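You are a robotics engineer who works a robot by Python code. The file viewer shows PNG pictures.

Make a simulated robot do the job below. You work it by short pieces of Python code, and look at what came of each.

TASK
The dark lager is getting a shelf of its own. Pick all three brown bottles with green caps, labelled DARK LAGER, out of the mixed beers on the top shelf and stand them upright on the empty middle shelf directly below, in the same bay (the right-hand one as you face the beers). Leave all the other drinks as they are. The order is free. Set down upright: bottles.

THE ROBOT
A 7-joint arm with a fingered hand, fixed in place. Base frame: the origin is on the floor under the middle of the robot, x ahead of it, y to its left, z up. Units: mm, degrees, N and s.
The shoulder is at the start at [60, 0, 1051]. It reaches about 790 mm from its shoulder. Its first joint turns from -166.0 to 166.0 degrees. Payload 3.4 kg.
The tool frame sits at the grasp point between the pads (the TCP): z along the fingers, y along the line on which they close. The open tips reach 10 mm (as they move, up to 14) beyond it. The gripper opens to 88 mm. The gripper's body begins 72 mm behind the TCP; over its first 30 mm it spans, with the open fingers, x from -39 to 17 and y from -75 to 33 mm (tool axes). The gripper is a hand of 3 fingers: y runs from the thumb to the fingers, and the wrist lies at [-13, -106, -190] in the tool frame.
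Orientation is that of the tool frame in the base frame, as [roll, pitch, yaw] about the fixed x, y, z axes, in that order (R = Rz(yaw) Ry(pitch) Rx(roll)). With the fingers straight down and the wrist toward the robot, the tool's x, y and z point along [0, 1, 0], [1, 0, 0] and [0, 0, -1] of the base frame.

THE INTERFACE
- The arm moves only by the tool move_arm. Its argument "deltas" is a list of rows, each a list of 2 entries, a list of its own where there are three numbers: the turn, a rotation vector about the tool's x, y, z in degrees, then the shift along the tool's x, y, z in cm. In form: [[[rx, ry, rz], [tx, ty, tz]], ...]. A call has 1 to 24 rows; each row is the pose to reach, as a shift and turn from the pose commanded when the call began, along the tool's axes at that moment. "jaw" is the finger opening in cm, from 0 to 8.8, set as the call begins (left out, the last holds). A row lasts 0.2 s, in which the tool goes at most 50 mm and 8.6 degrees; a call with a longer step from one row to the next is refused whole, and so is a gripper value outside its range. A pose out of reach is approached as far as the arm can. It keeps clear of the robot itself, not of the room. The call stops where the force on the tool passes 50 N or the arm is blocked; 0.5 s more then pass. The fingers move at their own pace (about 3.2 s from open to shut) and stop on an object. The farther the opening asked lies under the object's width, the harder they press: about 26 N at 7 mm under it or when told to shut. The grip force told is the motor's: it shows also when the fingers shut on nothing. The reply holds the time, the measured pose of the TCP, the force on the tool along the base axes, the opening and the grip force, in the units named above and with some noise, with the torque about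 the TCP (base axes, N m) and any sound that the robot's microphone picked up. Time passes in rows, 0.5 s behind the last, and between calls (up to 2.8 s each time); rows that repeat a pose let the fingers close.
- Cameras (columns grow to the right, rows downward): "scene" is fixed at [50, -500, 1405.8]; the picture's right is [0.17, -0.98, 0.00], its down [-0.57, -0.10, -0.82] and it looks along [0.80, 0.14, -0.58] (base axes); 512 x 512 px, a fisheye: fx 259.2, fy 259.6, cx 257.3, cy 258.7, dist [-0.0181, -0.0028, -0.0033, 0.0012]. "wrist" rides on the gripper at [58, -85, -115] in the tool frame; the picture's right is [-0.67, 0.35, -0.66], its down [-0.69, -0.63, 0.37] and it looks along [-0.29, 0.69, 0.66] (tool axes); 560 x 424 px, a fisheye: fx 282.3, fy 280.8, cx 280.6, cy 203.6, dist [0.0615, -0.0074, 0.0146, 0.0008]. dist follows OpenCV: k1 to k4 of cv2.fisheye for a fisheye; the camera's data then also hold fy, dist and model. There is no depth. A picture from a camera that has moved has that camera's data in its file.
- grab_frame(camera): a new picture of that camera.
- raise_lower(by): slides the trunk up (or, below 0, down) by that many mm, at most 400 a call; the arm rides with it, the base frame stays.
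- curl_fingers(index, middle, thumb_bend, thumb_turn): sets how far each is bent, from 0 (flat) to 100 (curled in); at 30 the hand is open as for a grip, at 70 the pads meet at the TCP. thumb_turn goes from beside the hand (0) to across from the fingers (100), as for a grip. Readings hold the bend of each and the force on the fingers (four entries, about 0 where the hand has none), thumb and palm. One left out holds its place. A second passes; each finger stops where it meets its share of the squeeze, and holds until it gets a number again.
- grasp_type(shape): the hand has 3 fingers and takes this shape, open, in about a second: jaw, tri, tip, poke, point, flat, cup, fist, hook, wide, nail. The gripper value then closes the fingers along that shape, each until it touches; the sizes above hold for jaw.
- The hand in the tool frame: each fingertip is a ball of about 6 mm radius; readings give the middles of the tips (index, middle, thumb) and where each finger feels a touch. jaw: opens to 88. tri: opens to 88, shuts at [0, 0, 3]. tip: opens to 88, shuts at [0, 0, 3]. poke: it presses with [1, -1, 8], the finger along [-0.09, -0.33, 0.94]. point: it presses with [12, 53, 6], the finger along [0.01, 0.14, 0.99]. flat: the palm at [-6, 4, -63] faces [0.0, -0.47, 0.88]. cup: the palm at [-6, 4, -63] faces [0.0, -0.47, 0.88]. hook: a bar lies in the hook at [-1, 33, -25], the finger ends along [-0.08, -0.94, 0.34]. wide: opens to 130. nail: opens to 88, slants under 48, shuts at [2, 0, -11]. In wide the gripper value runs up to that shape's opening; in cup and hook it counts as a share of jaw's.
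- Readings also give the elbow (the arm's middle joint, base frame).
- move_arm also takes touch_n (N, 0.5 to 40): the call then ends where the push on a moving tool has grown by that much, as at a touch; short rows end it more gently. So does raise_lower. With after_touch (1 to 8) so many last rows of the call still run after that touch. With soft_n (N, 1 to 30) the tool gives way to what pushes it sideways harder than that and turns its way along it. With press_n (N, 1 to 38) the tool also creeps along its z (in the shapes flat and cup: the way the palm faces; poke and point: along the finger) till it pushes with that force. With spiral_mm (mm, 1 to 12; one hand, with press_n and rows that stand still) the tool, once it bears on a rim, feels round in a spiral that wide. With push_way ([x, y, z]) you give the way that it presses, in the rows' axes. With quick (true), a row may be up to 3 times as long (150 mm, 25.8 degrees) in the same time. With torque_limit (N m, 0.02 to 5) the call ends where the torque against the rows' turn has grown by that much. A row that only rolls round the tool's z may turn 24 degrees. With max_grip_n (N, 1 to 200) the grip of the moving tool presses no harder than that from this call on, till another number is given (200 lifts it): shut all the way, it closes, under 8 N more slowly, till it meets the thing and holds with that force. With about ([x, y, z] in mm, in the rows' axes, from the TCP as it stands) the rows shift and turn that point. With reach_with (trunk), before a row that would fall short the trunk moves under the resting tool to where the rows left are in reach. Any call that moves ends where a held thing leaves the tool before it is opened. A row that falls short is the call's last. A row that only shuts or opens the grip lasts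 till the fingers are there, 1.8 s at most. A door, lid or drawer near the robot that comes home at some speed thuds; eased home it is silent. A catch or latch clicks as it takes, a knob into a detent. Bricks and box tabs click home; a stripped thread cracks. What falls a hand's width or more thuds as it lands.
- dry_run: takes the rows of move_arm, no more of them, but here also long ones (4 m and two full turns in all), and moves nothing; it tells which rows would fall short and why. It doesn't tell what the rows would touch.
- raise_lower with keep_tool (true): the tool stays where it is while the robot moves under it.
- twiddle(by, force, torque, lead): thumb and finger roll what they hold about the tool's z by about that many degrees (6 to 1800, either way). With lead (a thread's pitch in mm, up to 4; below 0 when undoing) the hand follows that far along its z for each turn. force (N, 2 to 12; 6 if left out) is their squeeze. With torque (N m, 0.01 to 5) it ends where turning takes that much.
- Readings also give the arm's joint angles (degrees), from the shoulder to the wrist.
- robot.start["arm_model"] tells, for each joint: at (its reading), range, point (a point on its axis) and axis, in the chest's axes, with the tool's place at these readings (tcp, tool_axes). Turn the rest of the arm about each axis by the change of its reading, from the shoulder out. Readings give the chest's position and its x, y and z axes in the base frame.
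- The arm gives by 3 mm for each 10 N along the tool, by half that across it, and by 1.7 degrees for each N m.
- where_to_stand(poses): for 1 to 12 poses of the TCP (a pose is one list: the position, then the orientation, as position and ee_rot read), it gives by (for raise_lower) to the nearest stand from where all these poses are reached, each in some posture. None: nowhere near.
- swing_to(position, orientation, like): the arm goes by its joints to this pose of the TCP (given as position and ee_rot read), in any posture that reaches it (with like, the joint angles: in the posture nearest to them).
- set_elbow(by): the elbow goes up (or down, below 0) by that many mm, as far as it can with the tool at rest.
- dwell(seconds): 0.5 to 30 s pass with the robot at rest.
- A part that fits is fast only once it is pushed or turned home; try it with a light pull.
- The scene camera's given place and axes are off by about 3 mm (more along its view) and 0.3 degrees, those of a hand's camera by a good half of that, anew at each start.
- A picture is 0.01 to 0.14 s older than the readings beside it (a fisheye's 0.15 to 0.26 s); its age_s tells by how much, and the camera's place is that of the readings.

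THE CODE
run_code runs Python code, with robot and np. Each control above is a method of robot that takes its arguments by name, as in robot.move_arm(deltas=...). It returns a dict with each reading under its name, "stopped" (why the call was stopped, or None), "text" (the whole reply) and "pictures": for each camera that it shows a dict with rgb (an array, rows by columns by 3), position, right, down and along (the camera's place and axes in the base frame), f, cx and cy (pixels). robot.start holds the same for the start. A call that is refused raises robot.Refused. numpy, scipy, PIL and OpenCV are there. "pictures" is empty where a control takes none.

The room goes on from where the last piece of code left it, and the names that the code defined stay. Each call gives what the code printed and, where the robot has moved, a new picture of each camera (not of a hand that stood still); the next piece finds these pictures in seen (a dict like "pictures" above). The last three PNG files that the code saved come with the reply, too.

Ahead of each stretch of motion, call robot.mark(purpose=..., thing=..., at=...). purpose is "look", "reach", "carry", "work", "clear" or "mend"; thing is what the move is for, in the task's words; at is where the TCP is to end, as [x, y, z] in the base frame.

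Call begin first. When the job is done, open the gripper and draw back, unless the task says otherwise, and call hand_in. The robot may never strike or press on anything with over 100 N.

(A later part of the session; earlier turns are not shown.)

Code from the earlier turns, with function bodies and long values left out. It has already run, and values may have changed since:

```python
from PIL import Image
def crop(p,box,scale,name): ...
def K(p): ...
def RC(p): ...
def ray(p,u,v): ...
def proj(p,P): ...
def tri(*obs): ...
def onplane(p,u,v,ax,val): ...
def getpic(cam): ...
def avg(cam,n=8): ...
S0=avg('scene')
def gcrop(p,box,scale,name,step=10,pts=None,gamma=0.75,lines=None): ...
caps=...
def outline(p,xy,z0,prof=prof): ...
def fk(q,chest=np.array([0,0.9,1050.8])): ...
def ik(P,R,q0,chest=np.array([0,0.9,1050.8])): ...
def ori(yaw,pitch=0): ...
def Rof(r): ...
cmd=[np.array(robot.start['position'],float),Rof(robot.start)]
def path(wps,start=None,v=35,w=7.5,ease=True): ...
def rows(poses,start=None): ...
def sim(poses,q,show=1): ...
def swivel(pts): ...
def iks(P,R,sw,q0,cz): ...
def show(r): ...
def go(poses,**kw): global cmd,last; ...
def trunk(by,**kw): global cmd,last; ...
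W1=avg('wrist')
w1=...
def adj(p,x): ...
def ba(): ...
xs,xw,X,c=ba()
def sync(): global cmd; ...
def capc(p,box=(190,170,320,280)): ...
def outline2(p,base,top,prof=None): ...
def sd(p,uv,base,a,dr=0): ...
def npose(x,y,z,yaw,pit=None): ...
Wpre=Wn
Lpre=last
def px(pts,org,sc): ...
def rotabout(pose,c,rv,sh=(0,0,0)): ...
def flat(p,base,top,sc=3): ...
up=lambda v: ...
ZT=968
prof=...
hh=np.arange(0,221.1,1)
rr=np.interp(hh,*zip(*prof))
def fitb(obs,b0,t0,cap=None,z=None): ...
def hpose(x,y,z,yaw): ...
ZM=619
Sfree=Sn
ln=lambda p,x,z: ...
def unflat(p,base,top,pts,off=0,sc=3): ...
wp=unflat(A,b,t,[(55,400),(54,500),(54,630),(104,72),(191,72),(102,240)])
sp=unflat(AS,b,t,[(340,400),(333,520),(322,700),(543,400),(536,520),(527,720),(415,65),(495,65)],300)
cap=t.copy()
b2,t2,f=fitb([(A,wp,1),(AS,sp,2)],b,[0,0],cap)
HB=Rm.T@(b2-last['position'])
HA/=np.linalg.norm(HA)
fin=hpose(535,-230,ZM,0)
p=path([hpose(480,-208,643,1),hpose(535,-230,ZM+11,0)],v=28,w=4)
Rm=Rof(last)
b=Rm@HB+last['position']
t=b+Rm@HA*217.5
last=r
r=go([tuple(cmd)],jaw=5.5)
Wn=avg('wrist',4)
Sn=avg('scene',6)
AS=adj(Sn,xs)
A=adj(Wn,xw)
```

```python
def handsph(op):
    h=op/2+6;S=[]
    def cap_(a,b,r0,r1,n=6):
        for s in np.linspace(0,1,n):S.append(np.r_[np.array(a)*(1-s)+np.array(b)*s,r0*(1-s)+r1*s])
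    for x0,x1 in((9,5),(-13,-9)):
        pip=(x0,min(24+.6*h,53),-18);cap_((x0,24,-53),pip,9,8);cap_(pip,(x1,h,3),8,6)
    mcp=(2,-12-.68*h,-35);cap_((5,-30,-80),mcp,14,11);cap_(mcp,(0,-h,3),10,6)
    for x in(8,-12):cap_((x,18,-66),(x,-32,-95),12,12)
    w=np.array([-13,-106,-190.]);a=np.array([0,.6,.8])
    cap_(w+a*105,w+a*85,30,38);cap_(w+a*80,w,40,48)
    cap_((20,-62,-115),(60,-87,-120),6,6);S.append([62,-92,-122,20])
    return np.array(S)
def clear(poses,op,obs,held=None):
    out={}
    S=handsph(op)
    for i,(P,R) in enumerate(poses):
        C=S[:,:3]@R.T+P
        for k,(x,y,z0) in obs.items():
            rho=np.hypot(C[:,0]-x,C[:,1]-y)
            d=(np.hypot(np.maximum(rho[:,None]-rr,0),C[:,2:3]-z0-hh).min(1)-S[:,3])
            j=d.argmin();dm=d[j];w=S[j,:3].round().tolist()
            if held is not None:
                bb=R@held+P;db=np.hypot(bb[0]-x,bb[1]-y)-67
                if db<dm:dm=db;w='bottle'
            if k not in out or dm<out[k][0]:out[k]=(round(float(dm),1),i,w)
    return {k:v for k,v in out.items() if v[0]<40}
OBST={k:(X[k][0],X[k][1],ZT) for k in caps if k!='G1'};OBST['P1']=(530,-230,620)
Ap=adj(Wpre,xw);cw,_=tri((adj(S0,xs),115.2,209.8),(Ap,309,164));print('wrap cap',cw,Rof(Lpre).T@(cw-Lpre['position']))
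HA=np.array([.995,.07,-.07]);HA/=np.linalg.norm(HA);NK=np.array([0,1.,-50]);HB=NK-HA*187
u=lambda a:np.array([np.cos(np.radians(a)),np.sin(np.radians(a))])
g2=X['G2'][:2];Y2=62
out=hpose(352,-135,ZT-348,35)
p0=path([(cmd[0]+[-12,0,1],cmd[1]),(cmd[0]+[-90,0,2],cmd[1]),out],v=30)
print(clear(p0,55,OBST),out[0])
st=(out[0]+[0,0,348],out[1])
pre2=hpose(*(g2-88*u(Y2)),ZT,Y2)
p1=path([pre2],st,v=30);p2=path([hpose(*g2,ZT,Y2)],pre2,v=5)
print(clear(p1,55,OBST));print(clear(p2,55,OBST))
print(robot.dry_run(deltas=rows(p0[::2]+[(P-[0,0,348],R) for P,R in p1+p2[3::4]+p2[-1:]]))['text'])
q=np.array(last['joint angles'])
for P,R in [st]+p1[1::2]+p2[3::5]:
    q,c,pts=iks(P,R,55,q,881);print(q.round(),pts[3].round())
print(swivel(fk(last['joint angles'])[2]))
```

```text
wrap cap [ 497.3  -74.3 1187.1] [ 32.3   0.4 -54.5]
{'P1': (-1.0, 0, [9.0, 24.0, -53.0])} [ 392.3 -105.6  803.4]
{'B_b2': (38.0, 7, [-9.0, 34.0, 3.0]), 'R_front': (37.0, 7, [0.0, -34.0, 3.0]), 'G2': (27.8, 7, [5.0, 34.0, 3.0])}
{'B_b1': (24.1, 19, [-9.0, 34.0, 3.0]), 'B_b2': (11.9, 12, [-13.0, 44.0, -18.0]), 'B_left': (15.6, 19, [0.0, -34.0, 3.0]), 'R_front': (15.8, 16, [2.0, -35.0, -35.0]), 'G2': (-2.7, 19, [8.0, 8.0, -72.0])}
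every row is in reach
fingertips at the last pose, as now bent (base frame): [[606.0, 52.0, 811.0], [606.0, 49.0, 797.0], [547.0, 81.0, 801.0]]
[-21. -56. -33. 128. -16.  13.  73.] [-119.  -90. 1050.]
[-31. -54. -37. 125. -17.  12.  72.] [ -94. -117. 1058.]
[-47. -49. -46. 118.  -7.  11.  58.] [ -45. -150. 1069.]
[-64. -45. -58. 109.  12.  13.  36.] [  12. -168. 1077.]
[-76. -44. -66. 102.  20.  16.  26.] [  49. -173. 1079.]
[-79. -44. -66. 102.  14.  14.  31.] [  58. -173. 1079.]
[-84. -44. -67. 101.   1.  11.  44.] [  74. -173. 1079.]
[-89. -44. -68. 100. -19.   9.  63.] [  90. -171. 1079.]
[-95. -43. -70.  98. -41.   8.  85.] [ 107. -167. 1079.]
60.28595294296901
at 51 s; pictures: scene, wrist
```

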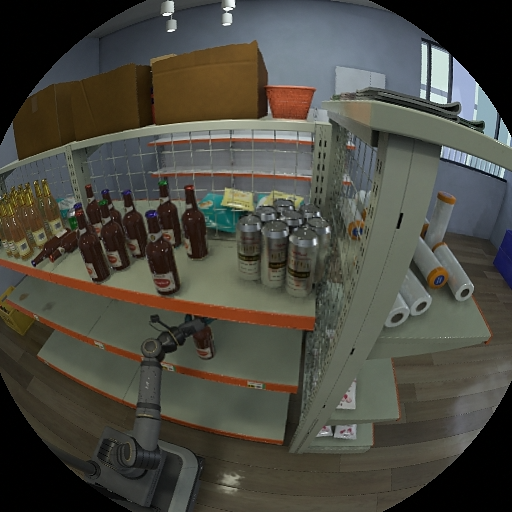

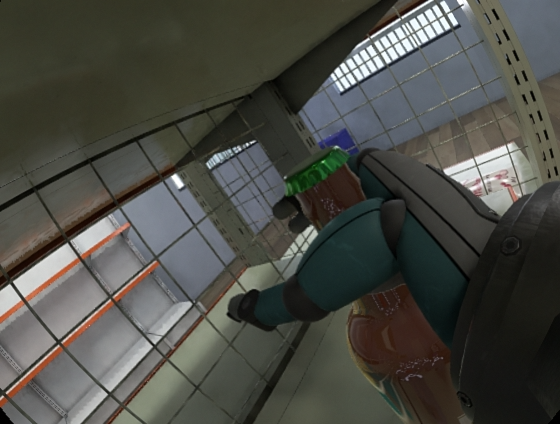

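```python
NK=np.array([0,0.,-50.5]);HB=NK-HA*187;Y2=63
robot.mark(purpose='clear',thing='first dark lager bottle',at=out[0].tolist())
r=go(p0);Wb=getpic('wrist');Image.fromarray(Wb['rgb']).save('a.png')
tipsw=np.array(r['fingertips'])@Rof(r).T+r['position'];print(tipsw)
assert not r['stopped'] and tipsw[:,0].max()<425
robot.mark(purpose='reach',thing='second dark lager bottle (green cap)',at=hpose(*g2,ZT,Y2)[0].tolist())
r=trunk(348);assert not r['stopped']
sync()
pre2=hpose(*(g2-88*u(Y2)),ZT,Y2)
r=go(path([pre2],v=30))
W3=avg('wrist',6);S3=avg('scene',6);A=adj(W3,xw)
gcrop(A,(0,100,400,424),3,'b.png',20,lines=sum([outline(A,X[k],ZT,prof) for k in ('G2','B_b2','B_b1','B_left','R_front')],[]))
```

```text
{'stopped': None, 't': 53.5, 'position': [391.9, -106.0, 804.2], 'ee_rot': [131.7, -84.6, 83.5], 'wrist_force': [-0.7, 0.1, 0.5], 'moment': [0.02, -0.02, 0.0], 'opening': 56.9, 'gripper_force': 0.1, 'finger forces': [0.1, 0.0, 0.0, 0.1, 0.0, 0.1], 'fingertips': [[5.7, 33.5, 4.2], [-9.0, 32.6, 3.3], [-0.2, -34.2, 3.2]], 'joint angles': [-47.1, -71.9, -35.2, 127.9, -76.0, 31.3, 119.1], 'elbow': [-88.1, -187.7, 641.7], 'chest position': [-0.9, -0.4, 533.3]}
  > joints allow a turn about the tool's z of: [160.0, -40.0]
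[[ 414.7 -130.3  812. ]
 [ 413.3 -131.5  797.3]
 [ 374.8  -76.3  801.4]]
{'stopped': None, 't': 58.3, 'position': [391.6, -106.1, 1151.5], 'ee_rot': [131.7, -84.6, 83.5], 'wrist_force': [0.1, 0.5, -0.1], 'moment': [-0.02, 0.03, 0.03], 'opening': 56.9, 'gripper_force': 0.1, 'finger forces': [0.1, 0.1, 0.0, 0.1, 0.1, 0.0], 'fingertips': [[5.7, 33.5, 4.2], [-9.0, 32.6, 3.3], [-0.2, -34.2, 3.2]], 'joint angles': [-47.1, -72.0, -35.2, 128.0, -76.0, 31.3, 119.1], 'elbow': [-90.5, -189.8, 987.0], 'chest position': [-0.6, 0.0, 879.8]}
{'stopped': None, 't': 60.3, 'position': [535.8, -15.3, 1150.7], 'ee_rot': [137.2, -84.0, 105.7], 'wrist_force': [0.2, 0.4, -0.5], 'moment': [0.01, 0.01, -0.01], 'opening': 56.9, 'gripper_force': 0.1, 'finger forces': [0.0, 0.0, 0.0, 0.0, 0.0, 0.0], 'fingertips': [[5.7, 33.5, 4.2], [-9.0, 32.6, 3.3], [-0.2, -34.2, 3.2]], 'joint angles': [-94.6, -70.9, -55.2, 100.3, -66.1, 29.4, 88.0], 'elbow': [106.8, -240.0, 984.7], 'chest position': [0.0, 1.0, 880.7]}
  > joints allow a turn about the tool's z of: [90.0, -30.0]
at 60 s; pictures: scene, wrist, a.png, b.png
```

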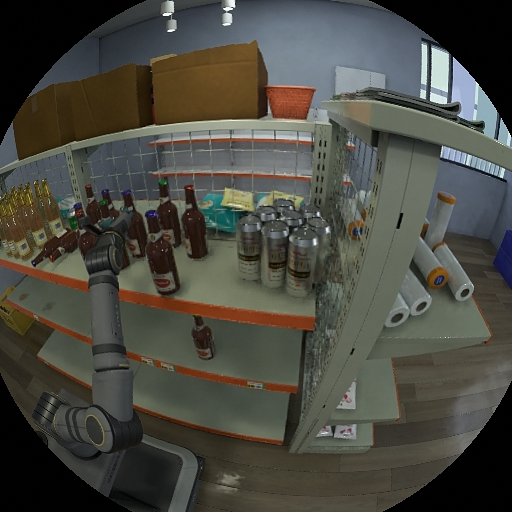

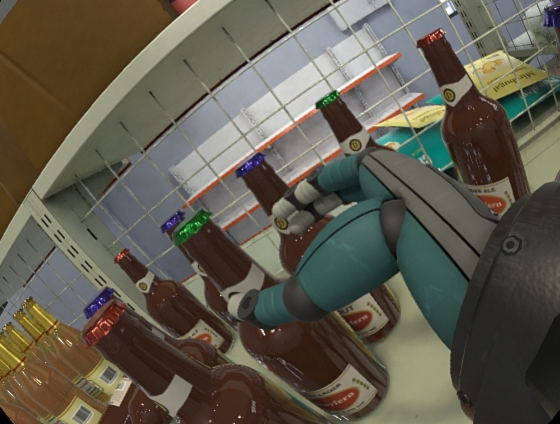

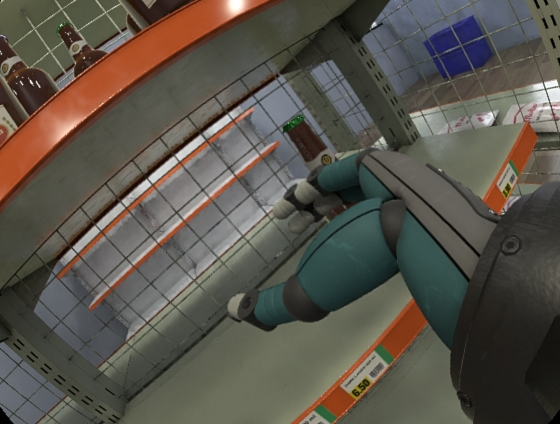

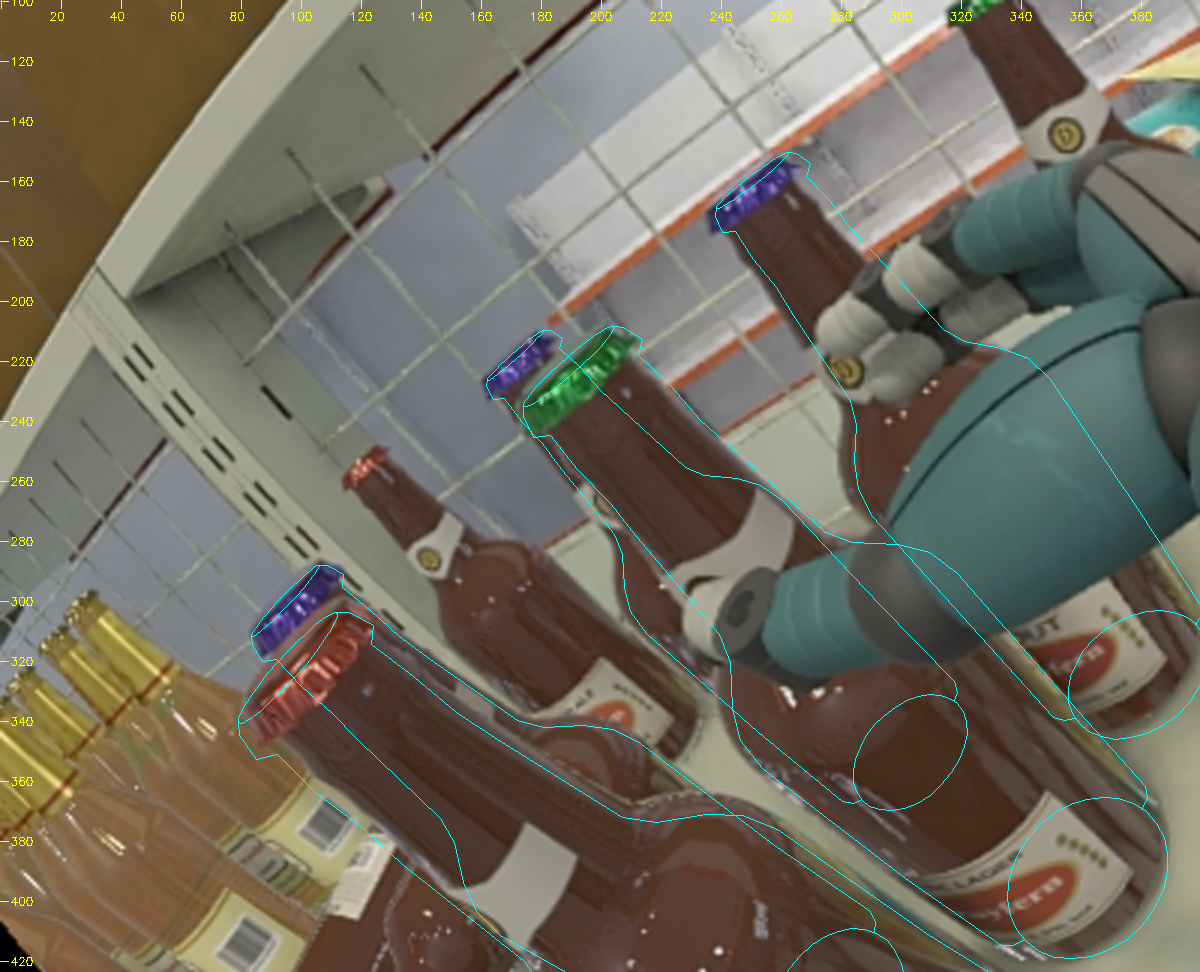

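```python
print(tri((adj(Sfree,xs),102.6,201.6),(A,193.3,225.8)))
print('G3',tri((adj(S0,xs),*caps['G3']),(adj(W1,xw),*w1['G3']),(A,328,99.5)),capc(W3,(305,80,350,120)))
sync()
gp=hpose(*(g2-1*u(Y2)),ZT,Y2)
p=path([gp],v=15)
print(robot.dry_run(deltas=rows(p))['text'])
r=go(p)
Wn=avg('wrist',4);Sn=avg('scene',6);AS=adj(Sn,xs);A=adj(Wn,xw)
gcrop(A,(60,100,480,424),2.5,'b.png',20,lines=sum([outline(A,X[k],ZT,prof) for k in ('G2','B_b1','B_left','R_front')],[]))
gcrop(AS,(50,170,170,300),7,'a.png')
```

```text
(array([ 552.9,   19.3, 1185.5]), [array([0.1, 0.1]), array([-0.5, -0.1])])
G3 (array([ 695.7, -101.6, 1185.3]), [array([-0.2, -0.2]), array([-0.7,  1.3]), array([ 2.1, -1.3])]) [327.2  99.4 157. ]
every row is in reach
fingertips at the last pose, as now bent (base frame): [[605.0, 53.0, 1159.0], [605.0, 51.0, 1145.0], [545.0, 82.0, 1149.0]]
{'stopped': None, 't': 62.4, 'position': [574.4, 64.5, 1152.3], 'ee_rot': [136.5, -84.5, 107.0], 'wrist_force': [-0.1, 0.3, -0.3], 'moment': [0.04, 0.0, 0.03], 'opening': 56.9, 'gripper_force': 0.2, 'finger forces': [0.0, 0.0, 0.0, 0.0, 0.1, 0.1], 'fingertips': [[5.7, 33.5, 4.2], [-9.0, 32.6, 3.3], [-0.2, -34.2, 3.2]], 'joint angles': [-102.5, -55.7, -65.3, 96.8, -71.7, 17.9, 104.1], 'elbow': [134.9, -195.7, 1035.8], 'chest position': [0.0, 1.2, 880.3]}
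  > joints allow a turn about the tool's z of: [80.0, -130.0]
at 62 s; pictures: scene, wrist, b.png, a.png
```

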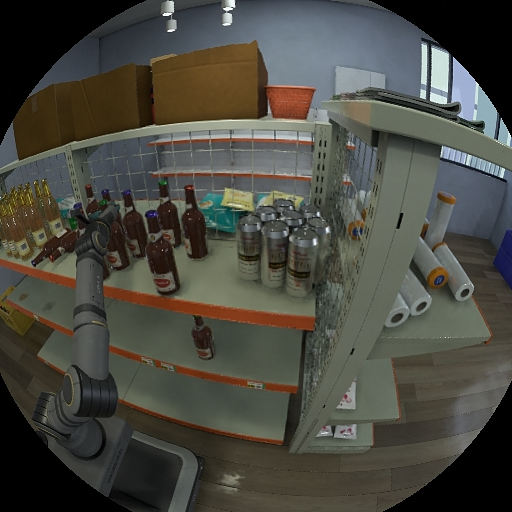

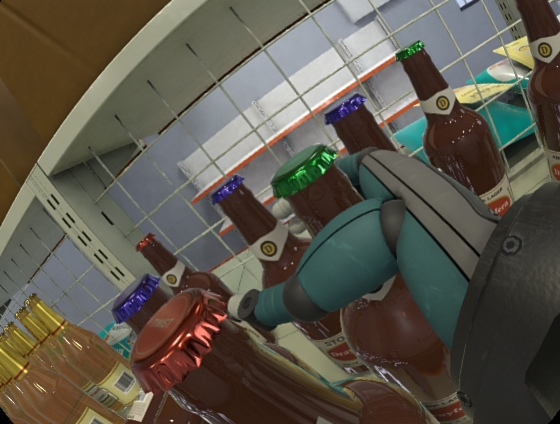

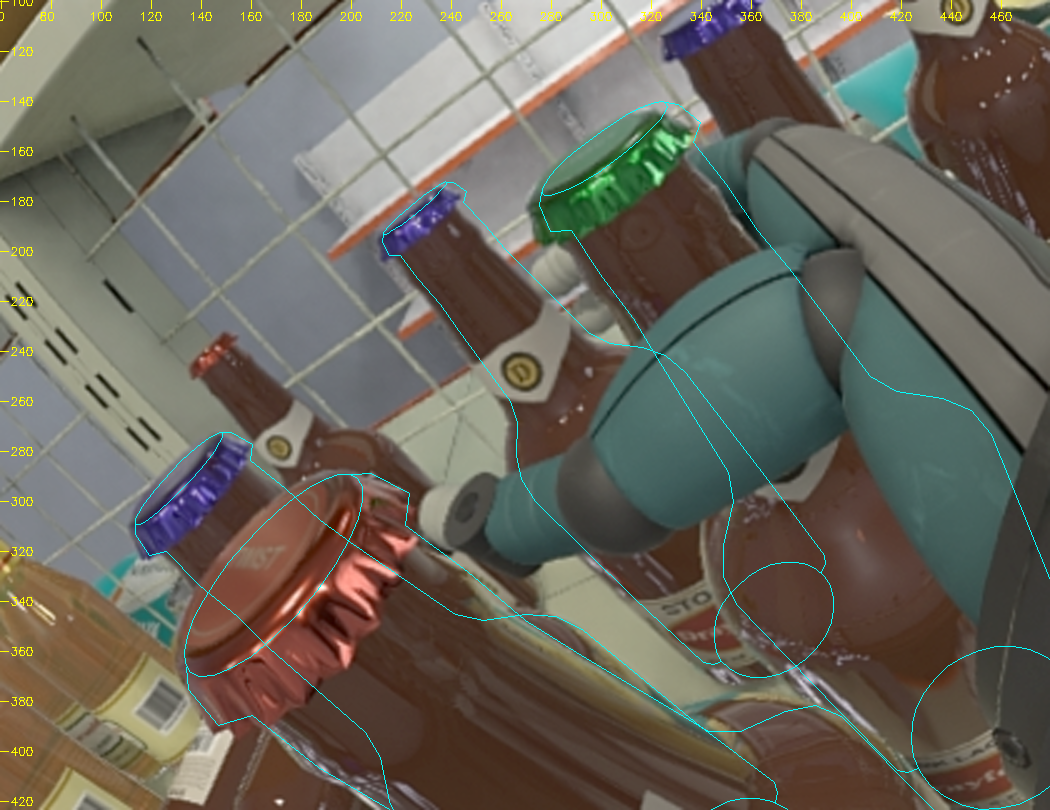

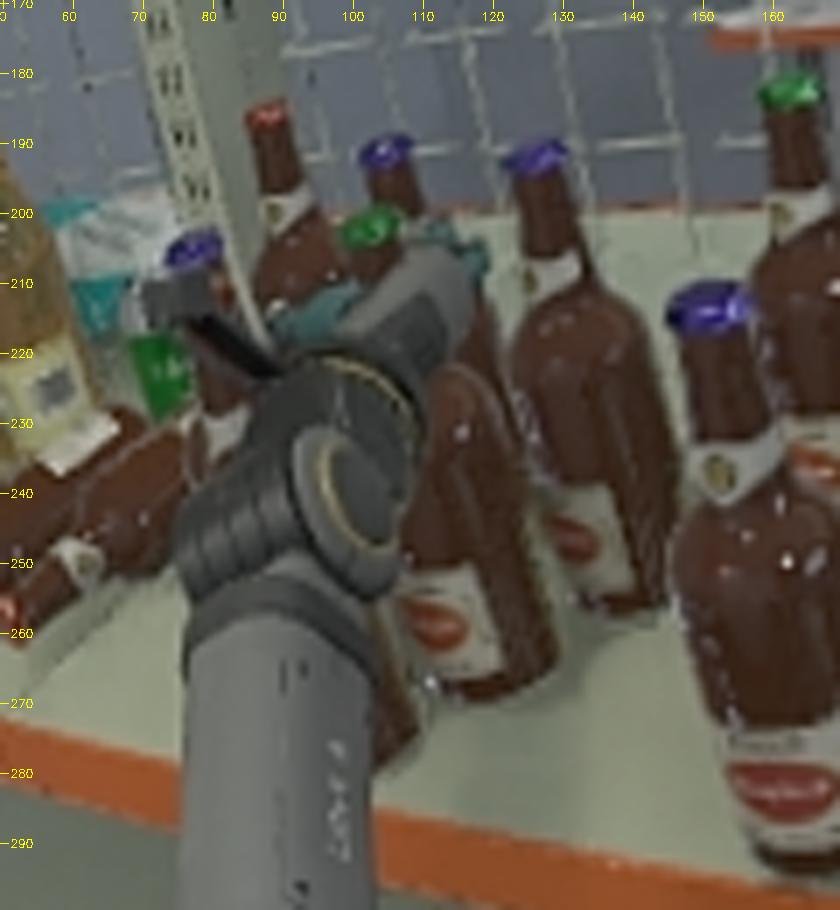

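```python
r=robot.curl_fingers(index=100,middle=100);show(r);print(r['bend'])
r=robot.dwell(seconds=1.5);last=r;show(r);print(r['bend'])
Wn=avg('wrist',4);Sn=avg('scene',6);AS=adj(Sn,xs);A=adj(Wn,xw);Wg=Wn
gcrop(A,(60,100,480,424),2.5,'b.png',20,lines=sum([outline(A,X[k],ZT,prof) for k in ('G2',)],[]))
gcrop(AS,(50,170,170,300),7,'a.png',lines=outline(AS,X['G2'],ZT,prof))
```

```text
{'stopped': None, 't': 63.9, 'position': [574.8, 64.4, 1152.1], 'ee_rot': [136.5, -84.5, 107.0], 'wrist_force': [0.3, -1.1, 0.6], 'moment': [0.0, 0.05, 0.09], 'opening': 11.4, 'gripper_force': 0.3, 'finger forces': [1.1, 0.0, 0.0, 0.1, 0.0, 0.0], 'fingertips': [[3.0, -13.8, -14.4], [-8.0, -15.8, -25.0], [-0.2, -34.2, 3.2]], 'joint angles': [-102.6, -55.7, -65.4, 96.7, -71.6, 18.0, 103.9], 'elbow': [134.9, -195.7, 1035.8], 'chest position': [0.2, 1.1, 880.3]}
  > mean force: [0.05, 0.08, -0.16]
  > touch: [[7.9, 14.7, -50.9], -, -]
[81.0, 86.0, 51.0, 100.0]
{'stopped': None, 't': 65.4, 'position': [574.8, 64.8, 1152.4], 'ee_rot': [136.7, -84.6, 106.7], 'wrist_force': [0.9, 1.5, 0.7], 'moment': [0.1, 0.07, -0.03], 'opening': 27.9, 'gripper_force': 10.8, 'finger forces': [5.8, 10.3, 0.0, 0.1, 0.0, 6.7], 'fingertips': [[3.9, -17.5, -35.3], [-7.2, -13.8, -39.7], [-0.2, -34.2, 3.2]], 'joint angles': [-102.5, -55.4, -65.4, 96.7, -71.6, 17.9, 104.4], 'elbow': [133.1, -197.2, 1041.5], 'chest position': [0.1, 1.3, 880.3]}
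  > mean force: [0.55, 0.75, 0.47]
  > touch: [[8.5, 15.3, -52.4], [-9.8, -11.7, -41.9], -]
[93.0, 94.0, 39.0, 100.0]
at 65 s; pictures: scene, wrist, b.png, a.png
```

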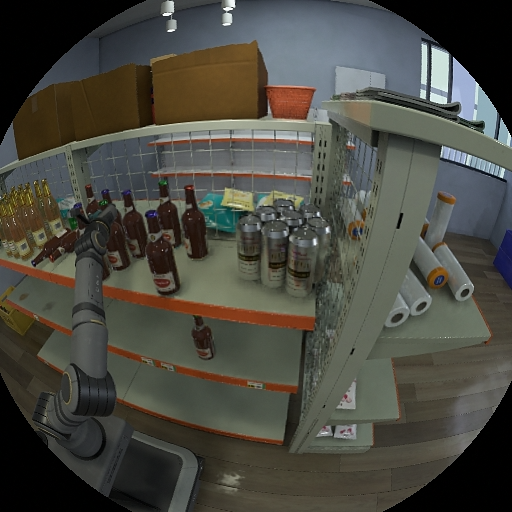

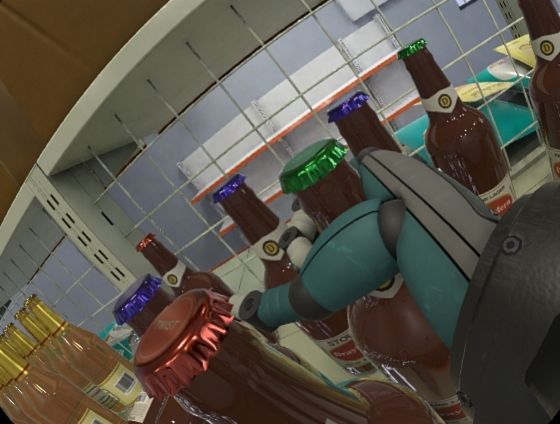

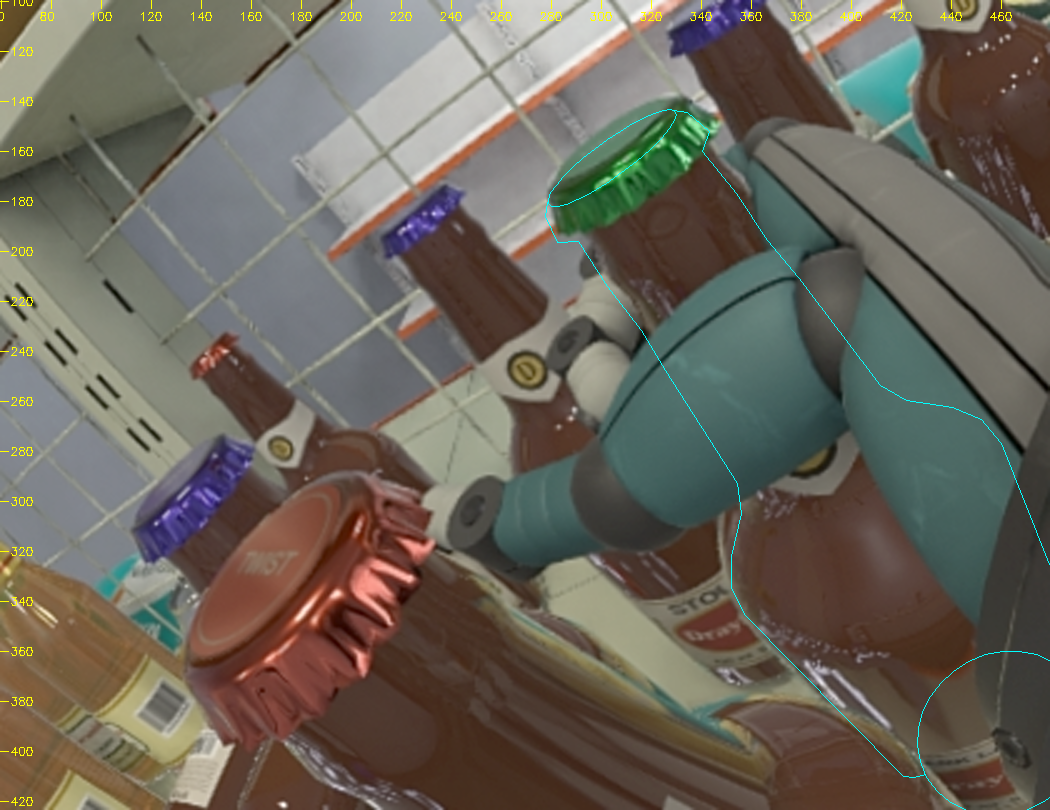

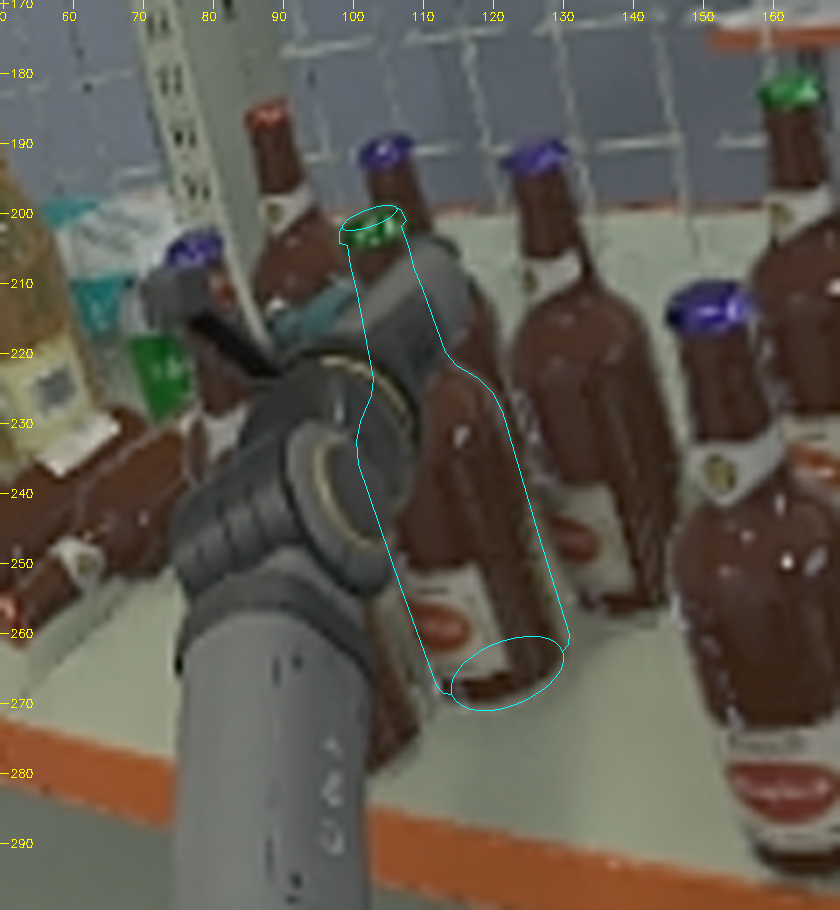

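```python
fin=hpose(532,-125,620,5)
robot.mark(purpose='carry',thing='second dark lager bottle to the middle shelf',at=fin[0].tolist())
r=go(path([(cmd[0]+[0,0,11],cmd[1])],v=5));print(r['bend'])
Wn=avg('wrist',4);Sn=avg('scene',6);AS=adj(Sn,xs);A=adj(Wn,xw)
print(capc(Wg,(270,110,370,200)),capc(Wn,(270,110,370,200)))
gcrop(A,(60,100,480,424),2.5,'b.png',20,lines=sum([outline(A,X[k],ZT+11,prof) for k in ('G2',)],[]))
gcrop(AS,(50,170,170,300),7,'a.png',lines=outline(AS,X['G2'],ZT+11,prof))
```

```text
{'stopped': None, 't': 66.8, 'position': [575.8, 62.5, 1163.4], 'ee_rot': [135.2, -84.6, 108.4], 'wrist_force': [0.1, -0.2, -7.5], 'moment': [0.37, -0.14, 0.02], 'opening': 33.3, 'gripper_force': 9.4, 'finger forces': [3.0, 8.4, 0.0, 0.1, 0.1, 7.1], 'fingertips': [[7.1, -16.5, -42.2], [-7.6, -13.3, -40.8], [-0.2, -34.2, 3.2]], 'joint angles': [-103.8, -55.8, -64.4, 94.5, -70.2, 19.9, 102.2], 'elbow': [138.3, -194.7, 1037.0], 'chest position': [0.5, 1.2, 880.2]}
  > touch: [[7.1, 14.1, -51.7], [-8.3, -11.4, -43.5], -]
  > joints allow a turn about the tool's z of: [80.0, -130.0]
[96.0, 95.0, 39.0, 100.0]
[ 312.5  167.1 1752. ] [ 315.1  173.6 2250.5]
at 67 s; pictures: scene, wrist, b.png, a.png
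```

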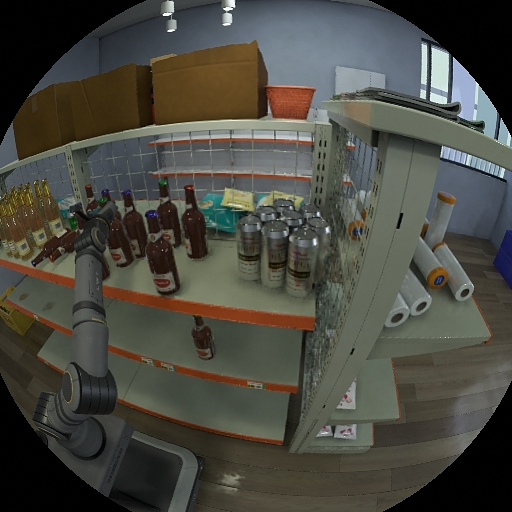

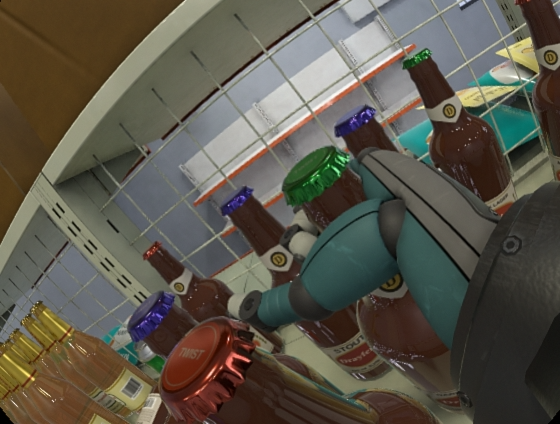

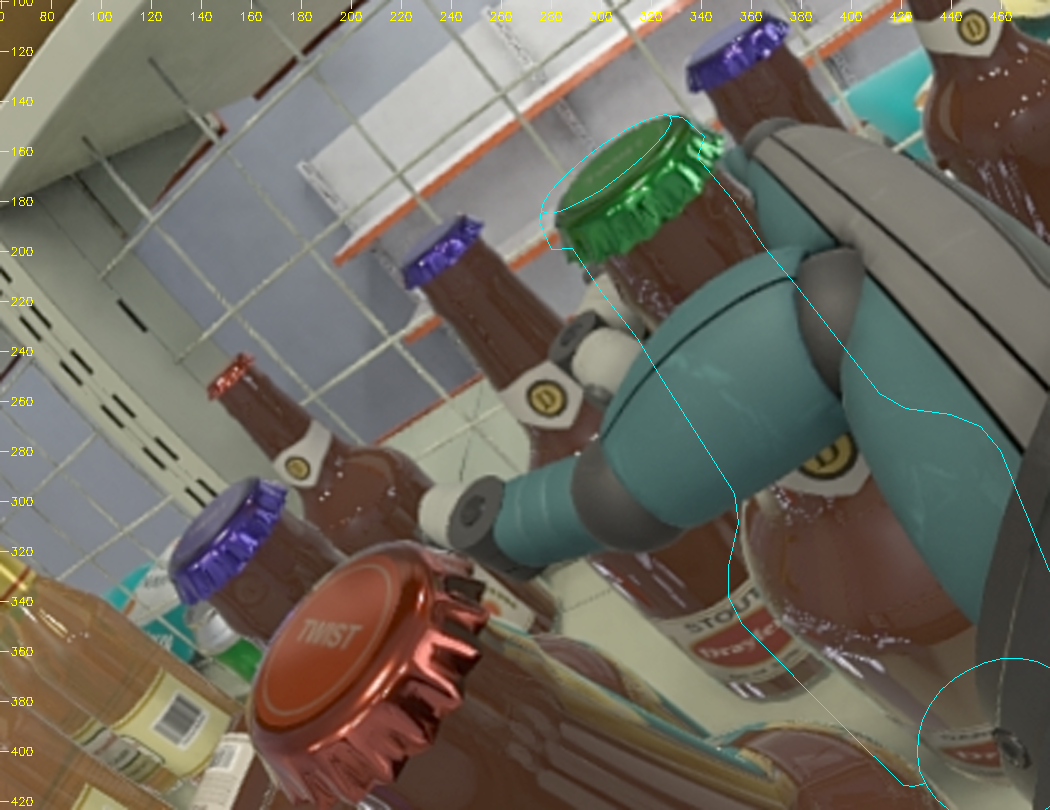

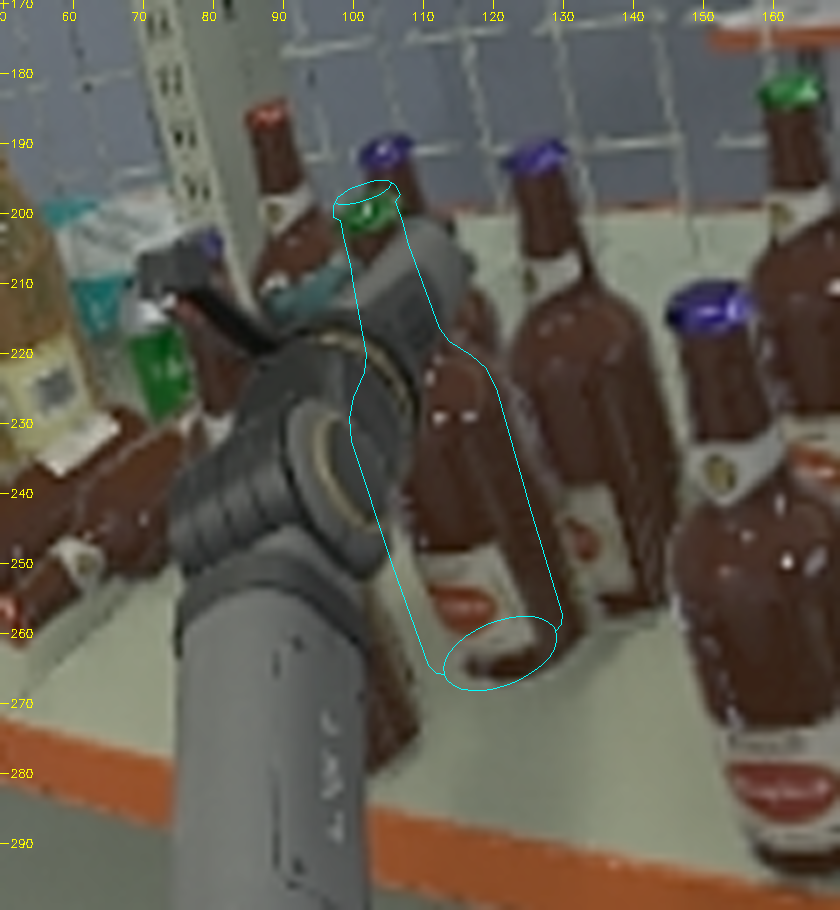

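```python
Wh=Wn
Rm=Rof(last);capw,res=tri((AS,101.9,199.4),(A,315.5,173));print(capw,res)
b2=np.array([capw[0]+12,capw[1]-6,capw[2]-217]);
HB=Rm.T@(b2-last['position']);HA=Rm.T@(capw-b2);HA/=np.linalg.norm(HA);print(HB,HA)
sync()
OBST.pop('G2',None)
p=path([hpose(*(g2-35*u(61)),ZT+10,63),hpose(512,-62,ZT+13,45)],v=14,w=4)
print(clear(p,55,OBST,HB));d=robot.dry_run(deltas=rows(p));print(d['text'])
assert 'every row' in d['text'] and min(v[0] for v in clear(p,55,OBST).values())>8
r=go(p);print(r['bend'])
Wn=avg('wrist',4);Sn=avg('scene',6);AS=adj(Sn,xs);A=adj(Wn,xw)
print(capc(Wh,(270,110,370,215)),capc(Wn,(270,110,370,215)))
Rm=Rof(last);b=Rm@HB+last['position'];t=b+Rm@HA*217.5;print(b,t)
gcrop(A,(240,110,470,424),3,'b.png',20,lines=outline2(A,b,t))
gcrop(AS,(50,170,190,300),7,'a.png',lines=outline2(AS,b,t)+outline(AS,X['B_b2'],ZT,prof)+outline(AS,X['R_front'],ZT,prof))
```

```text
[ 549.2   16.2 1194.5] [array([-0. , -0.2]), array([0.9, 1. ])]
[-189.3   -2.3  -40.7] [ 1.   0.  -0.1]
{'B_b1': (29.7, 0, [-9.0, 34.0, 3.0]), 'B_b2': (3.0, 0, 'bottle'), 'B_left': (21.9, 0, [0.0, -34.0, 3.0]), 'R_front': (17.3, 1, 'bottle')}
every row is in reach
fingertips at the last pose, as now bent (base frame): [[507.0, -41.0, 1176.0], [509.0, -43.0, 1161.0], [527.0, 2.0, 1166.0]]
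{'stopped': None, 't': 69.1, 'position': [549.3, -24.6, 1165.4], 'ee_rot': [173.7, -86.0, 51.2], 'wrist_force': [-0.2, 0.0, -7.0], 'moment': [0.29, -0.27, 0.01], 'opening': 34.0, 'gripper_force': 8.2, 'finger forces': [1.6, 7.6, 0.1, 0.1, 0.1, 6.8], 'fingertips': [[7.1, -17.2, -42.7], [-7.6, -13.3, -40.8], [-0.2, -34.2, 3.2]], 'joint angles': [-75.9, -42.3, -58.1, 103.8, -77.8, 16.9, 129.0], 'elbow': [47.7, -160.7, 1084.6], 'chest position': [0.3, 1.1, 881.1]}
  > touch: [[6.4, 12.6, -51.8], [-8.9, -11.7, -43.2], -]
  > joints allow a turn about the tool's z of: [100.0, 0.0]
[96.0, 95.0, 39.0, 100.0]
[ 314.2  175.  2363. ] [ 317.2  177.9 2512. ]
[510.6 -61.9 979.4] [ 510.6  -61.1 1196.9]
at 69 s; pictures: scene, wrist, b.png, a.png
```

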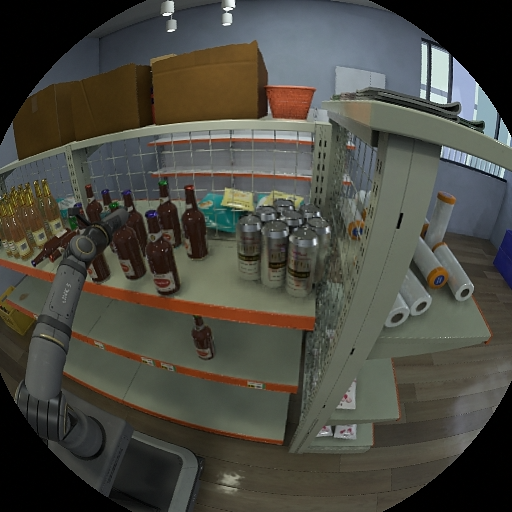

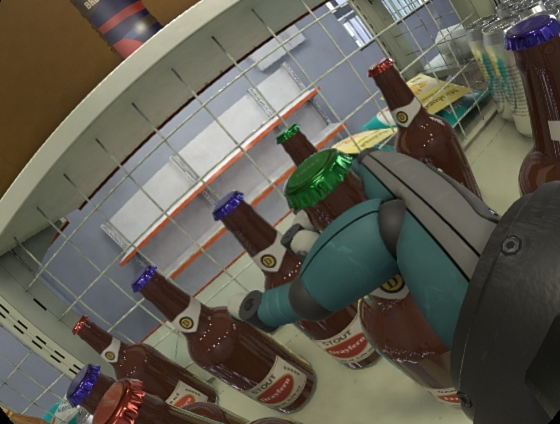

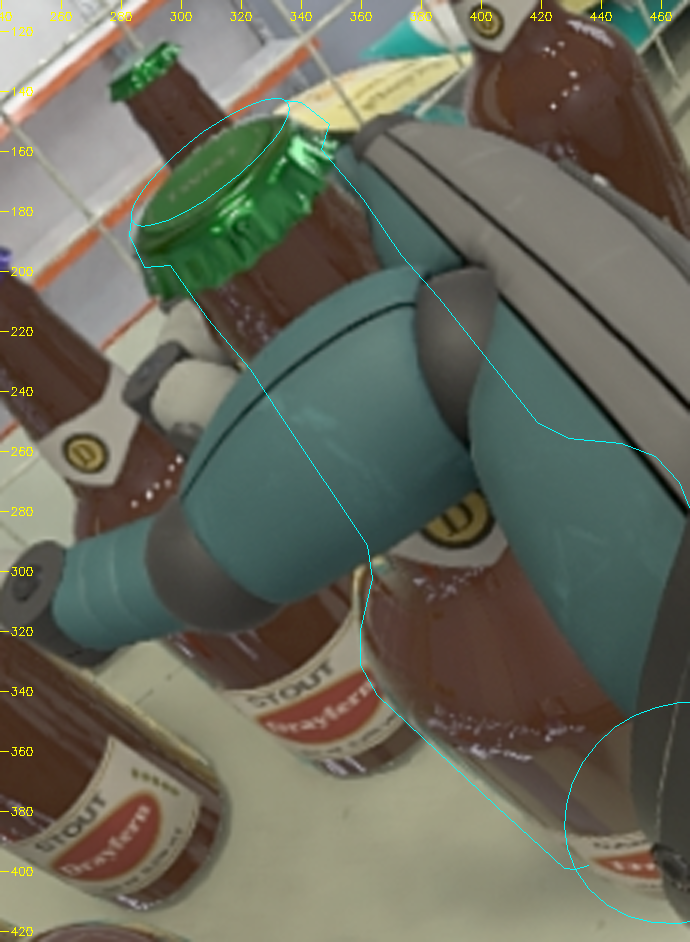

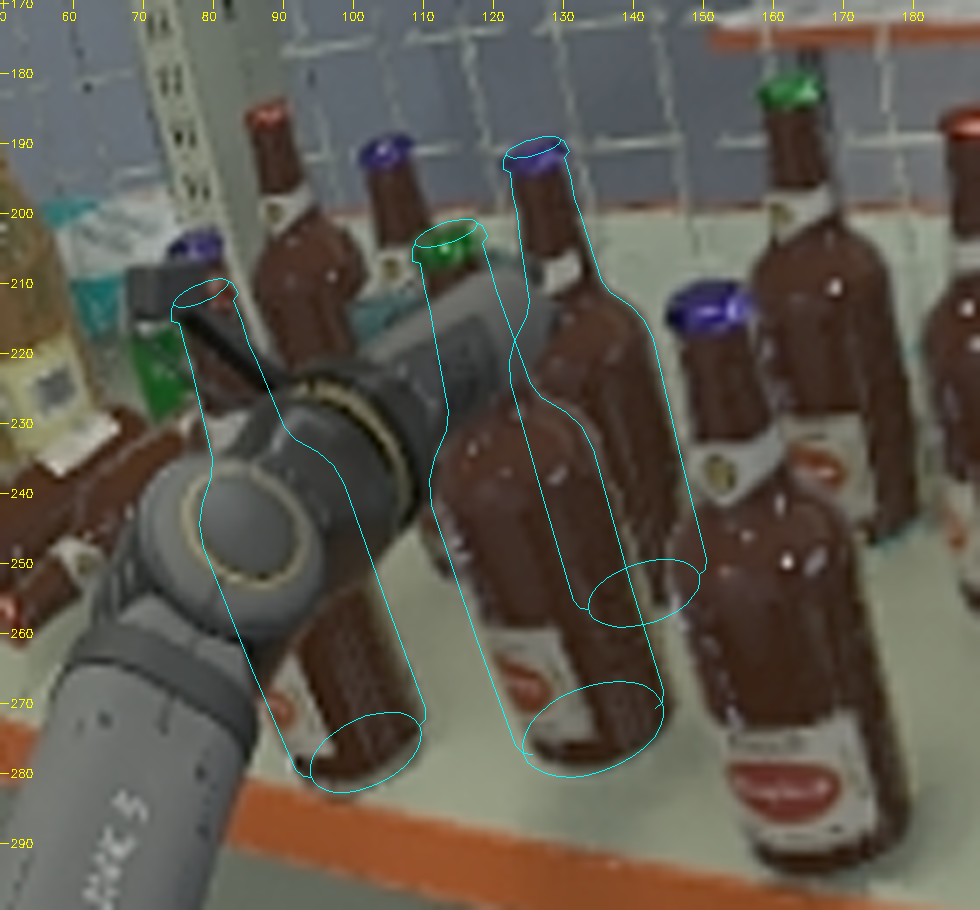

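```python
Wh=Wn
r=robot.curl_fingers(thumb_bend=100,thumb_turn=100);show(r);print(r['bend']);Wa=getpic('wrist')
r=robot.dwell(seconds=1.0);last=r;show(r);print(r['bend'])
Wn=avg('wrist',4);Sn=avg('scene',6);AS=adj(Sn,xs);A=adj(Wn,xw)
print(capc(Wh,(270,140,370,225)),capc(Wa,(270,140,370,225)),capc(Wn,(270,140,370,225)))
gcrop(A,(240,110,470,424),3,'b.png',20,lines=outline2(A,b,t))
gcrop(AS,(50,170,190,300),7,'a.png',lines=outline2(AS,b,t))
```

```text
{'stopped': None, 't': 70.7, 'position': [549.4, -24.7, 1165.3], 'ee_rot': [172.3, -86.0, 52.6], 'wrist_force': [-0.4, 0.0, -7.6], 'moment': [0.26, -0.29, -0.01], 'opening': 26.7, 'gripper_force': 18.9, 'finger forces': [5.7, 11.7, 0.1, 0.1, 0.0, 20.4], 'fingertips': [[10.4, -12.4, -45.2], [-8.3, -12.1, -40.7], [1.3, 10.2, -11.8]], 'joint angles': [-75.8, -42.2, -58.1, 103.9, -77.9, 16.9, 129.1], 'elbow': [47.7, -160.7, 1084.6], 'chest position': [0.3, 1.1, 881.1]}
  > mean force: [0.1, -0.01, -7.08]
  > touch: [[5.3, 15.6, -51.9], [-8.1, -11.0, -42.0], -]
[98.0, 95.0, 81.0, 100.0]
{'stopped': None, 't': 71.7, 'position': [549.4, -24.7, 1165.3], 'ee_rot': [172.3, -86.0, 52.6], 'wrist_force': [-0.7, 0.3, -7.5], 'moment': [0.27, -0.26, 0.03], 'opening': 26.7, 'gripper_force': 18.9, 'finger forces': [5.7, 11.8, 0.0, 0.0, 0.1, 20.3], 'fingertips': [[10.4, -12.4, -45.2], [-8.3, -12.1, -40.7], [1.3, 10.2, -11.8]], 'joint angles': [-75.8, -42.2, -58.1, 103.9, -77.9, 16.9, 129.1], 'elbow': [47.7, -160.7, 1084.6], 'chest position': [0.3, 1.1, 881.1]}
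  > mean force: [-0.13, 0.06, -7.04]
  > touch: [[5.8, 15.2, -51.7], [-8.2, -11.7, -42.1], -]
[98.0, 95.0, 81.0, 100.0]
[ 317.2  177.9 2512. ] [ 319.8  173.9 2282.5] [ 319.8  173.9 2283.5]
at 72 s; pictures: scene, wrist, b.png, a.png
```

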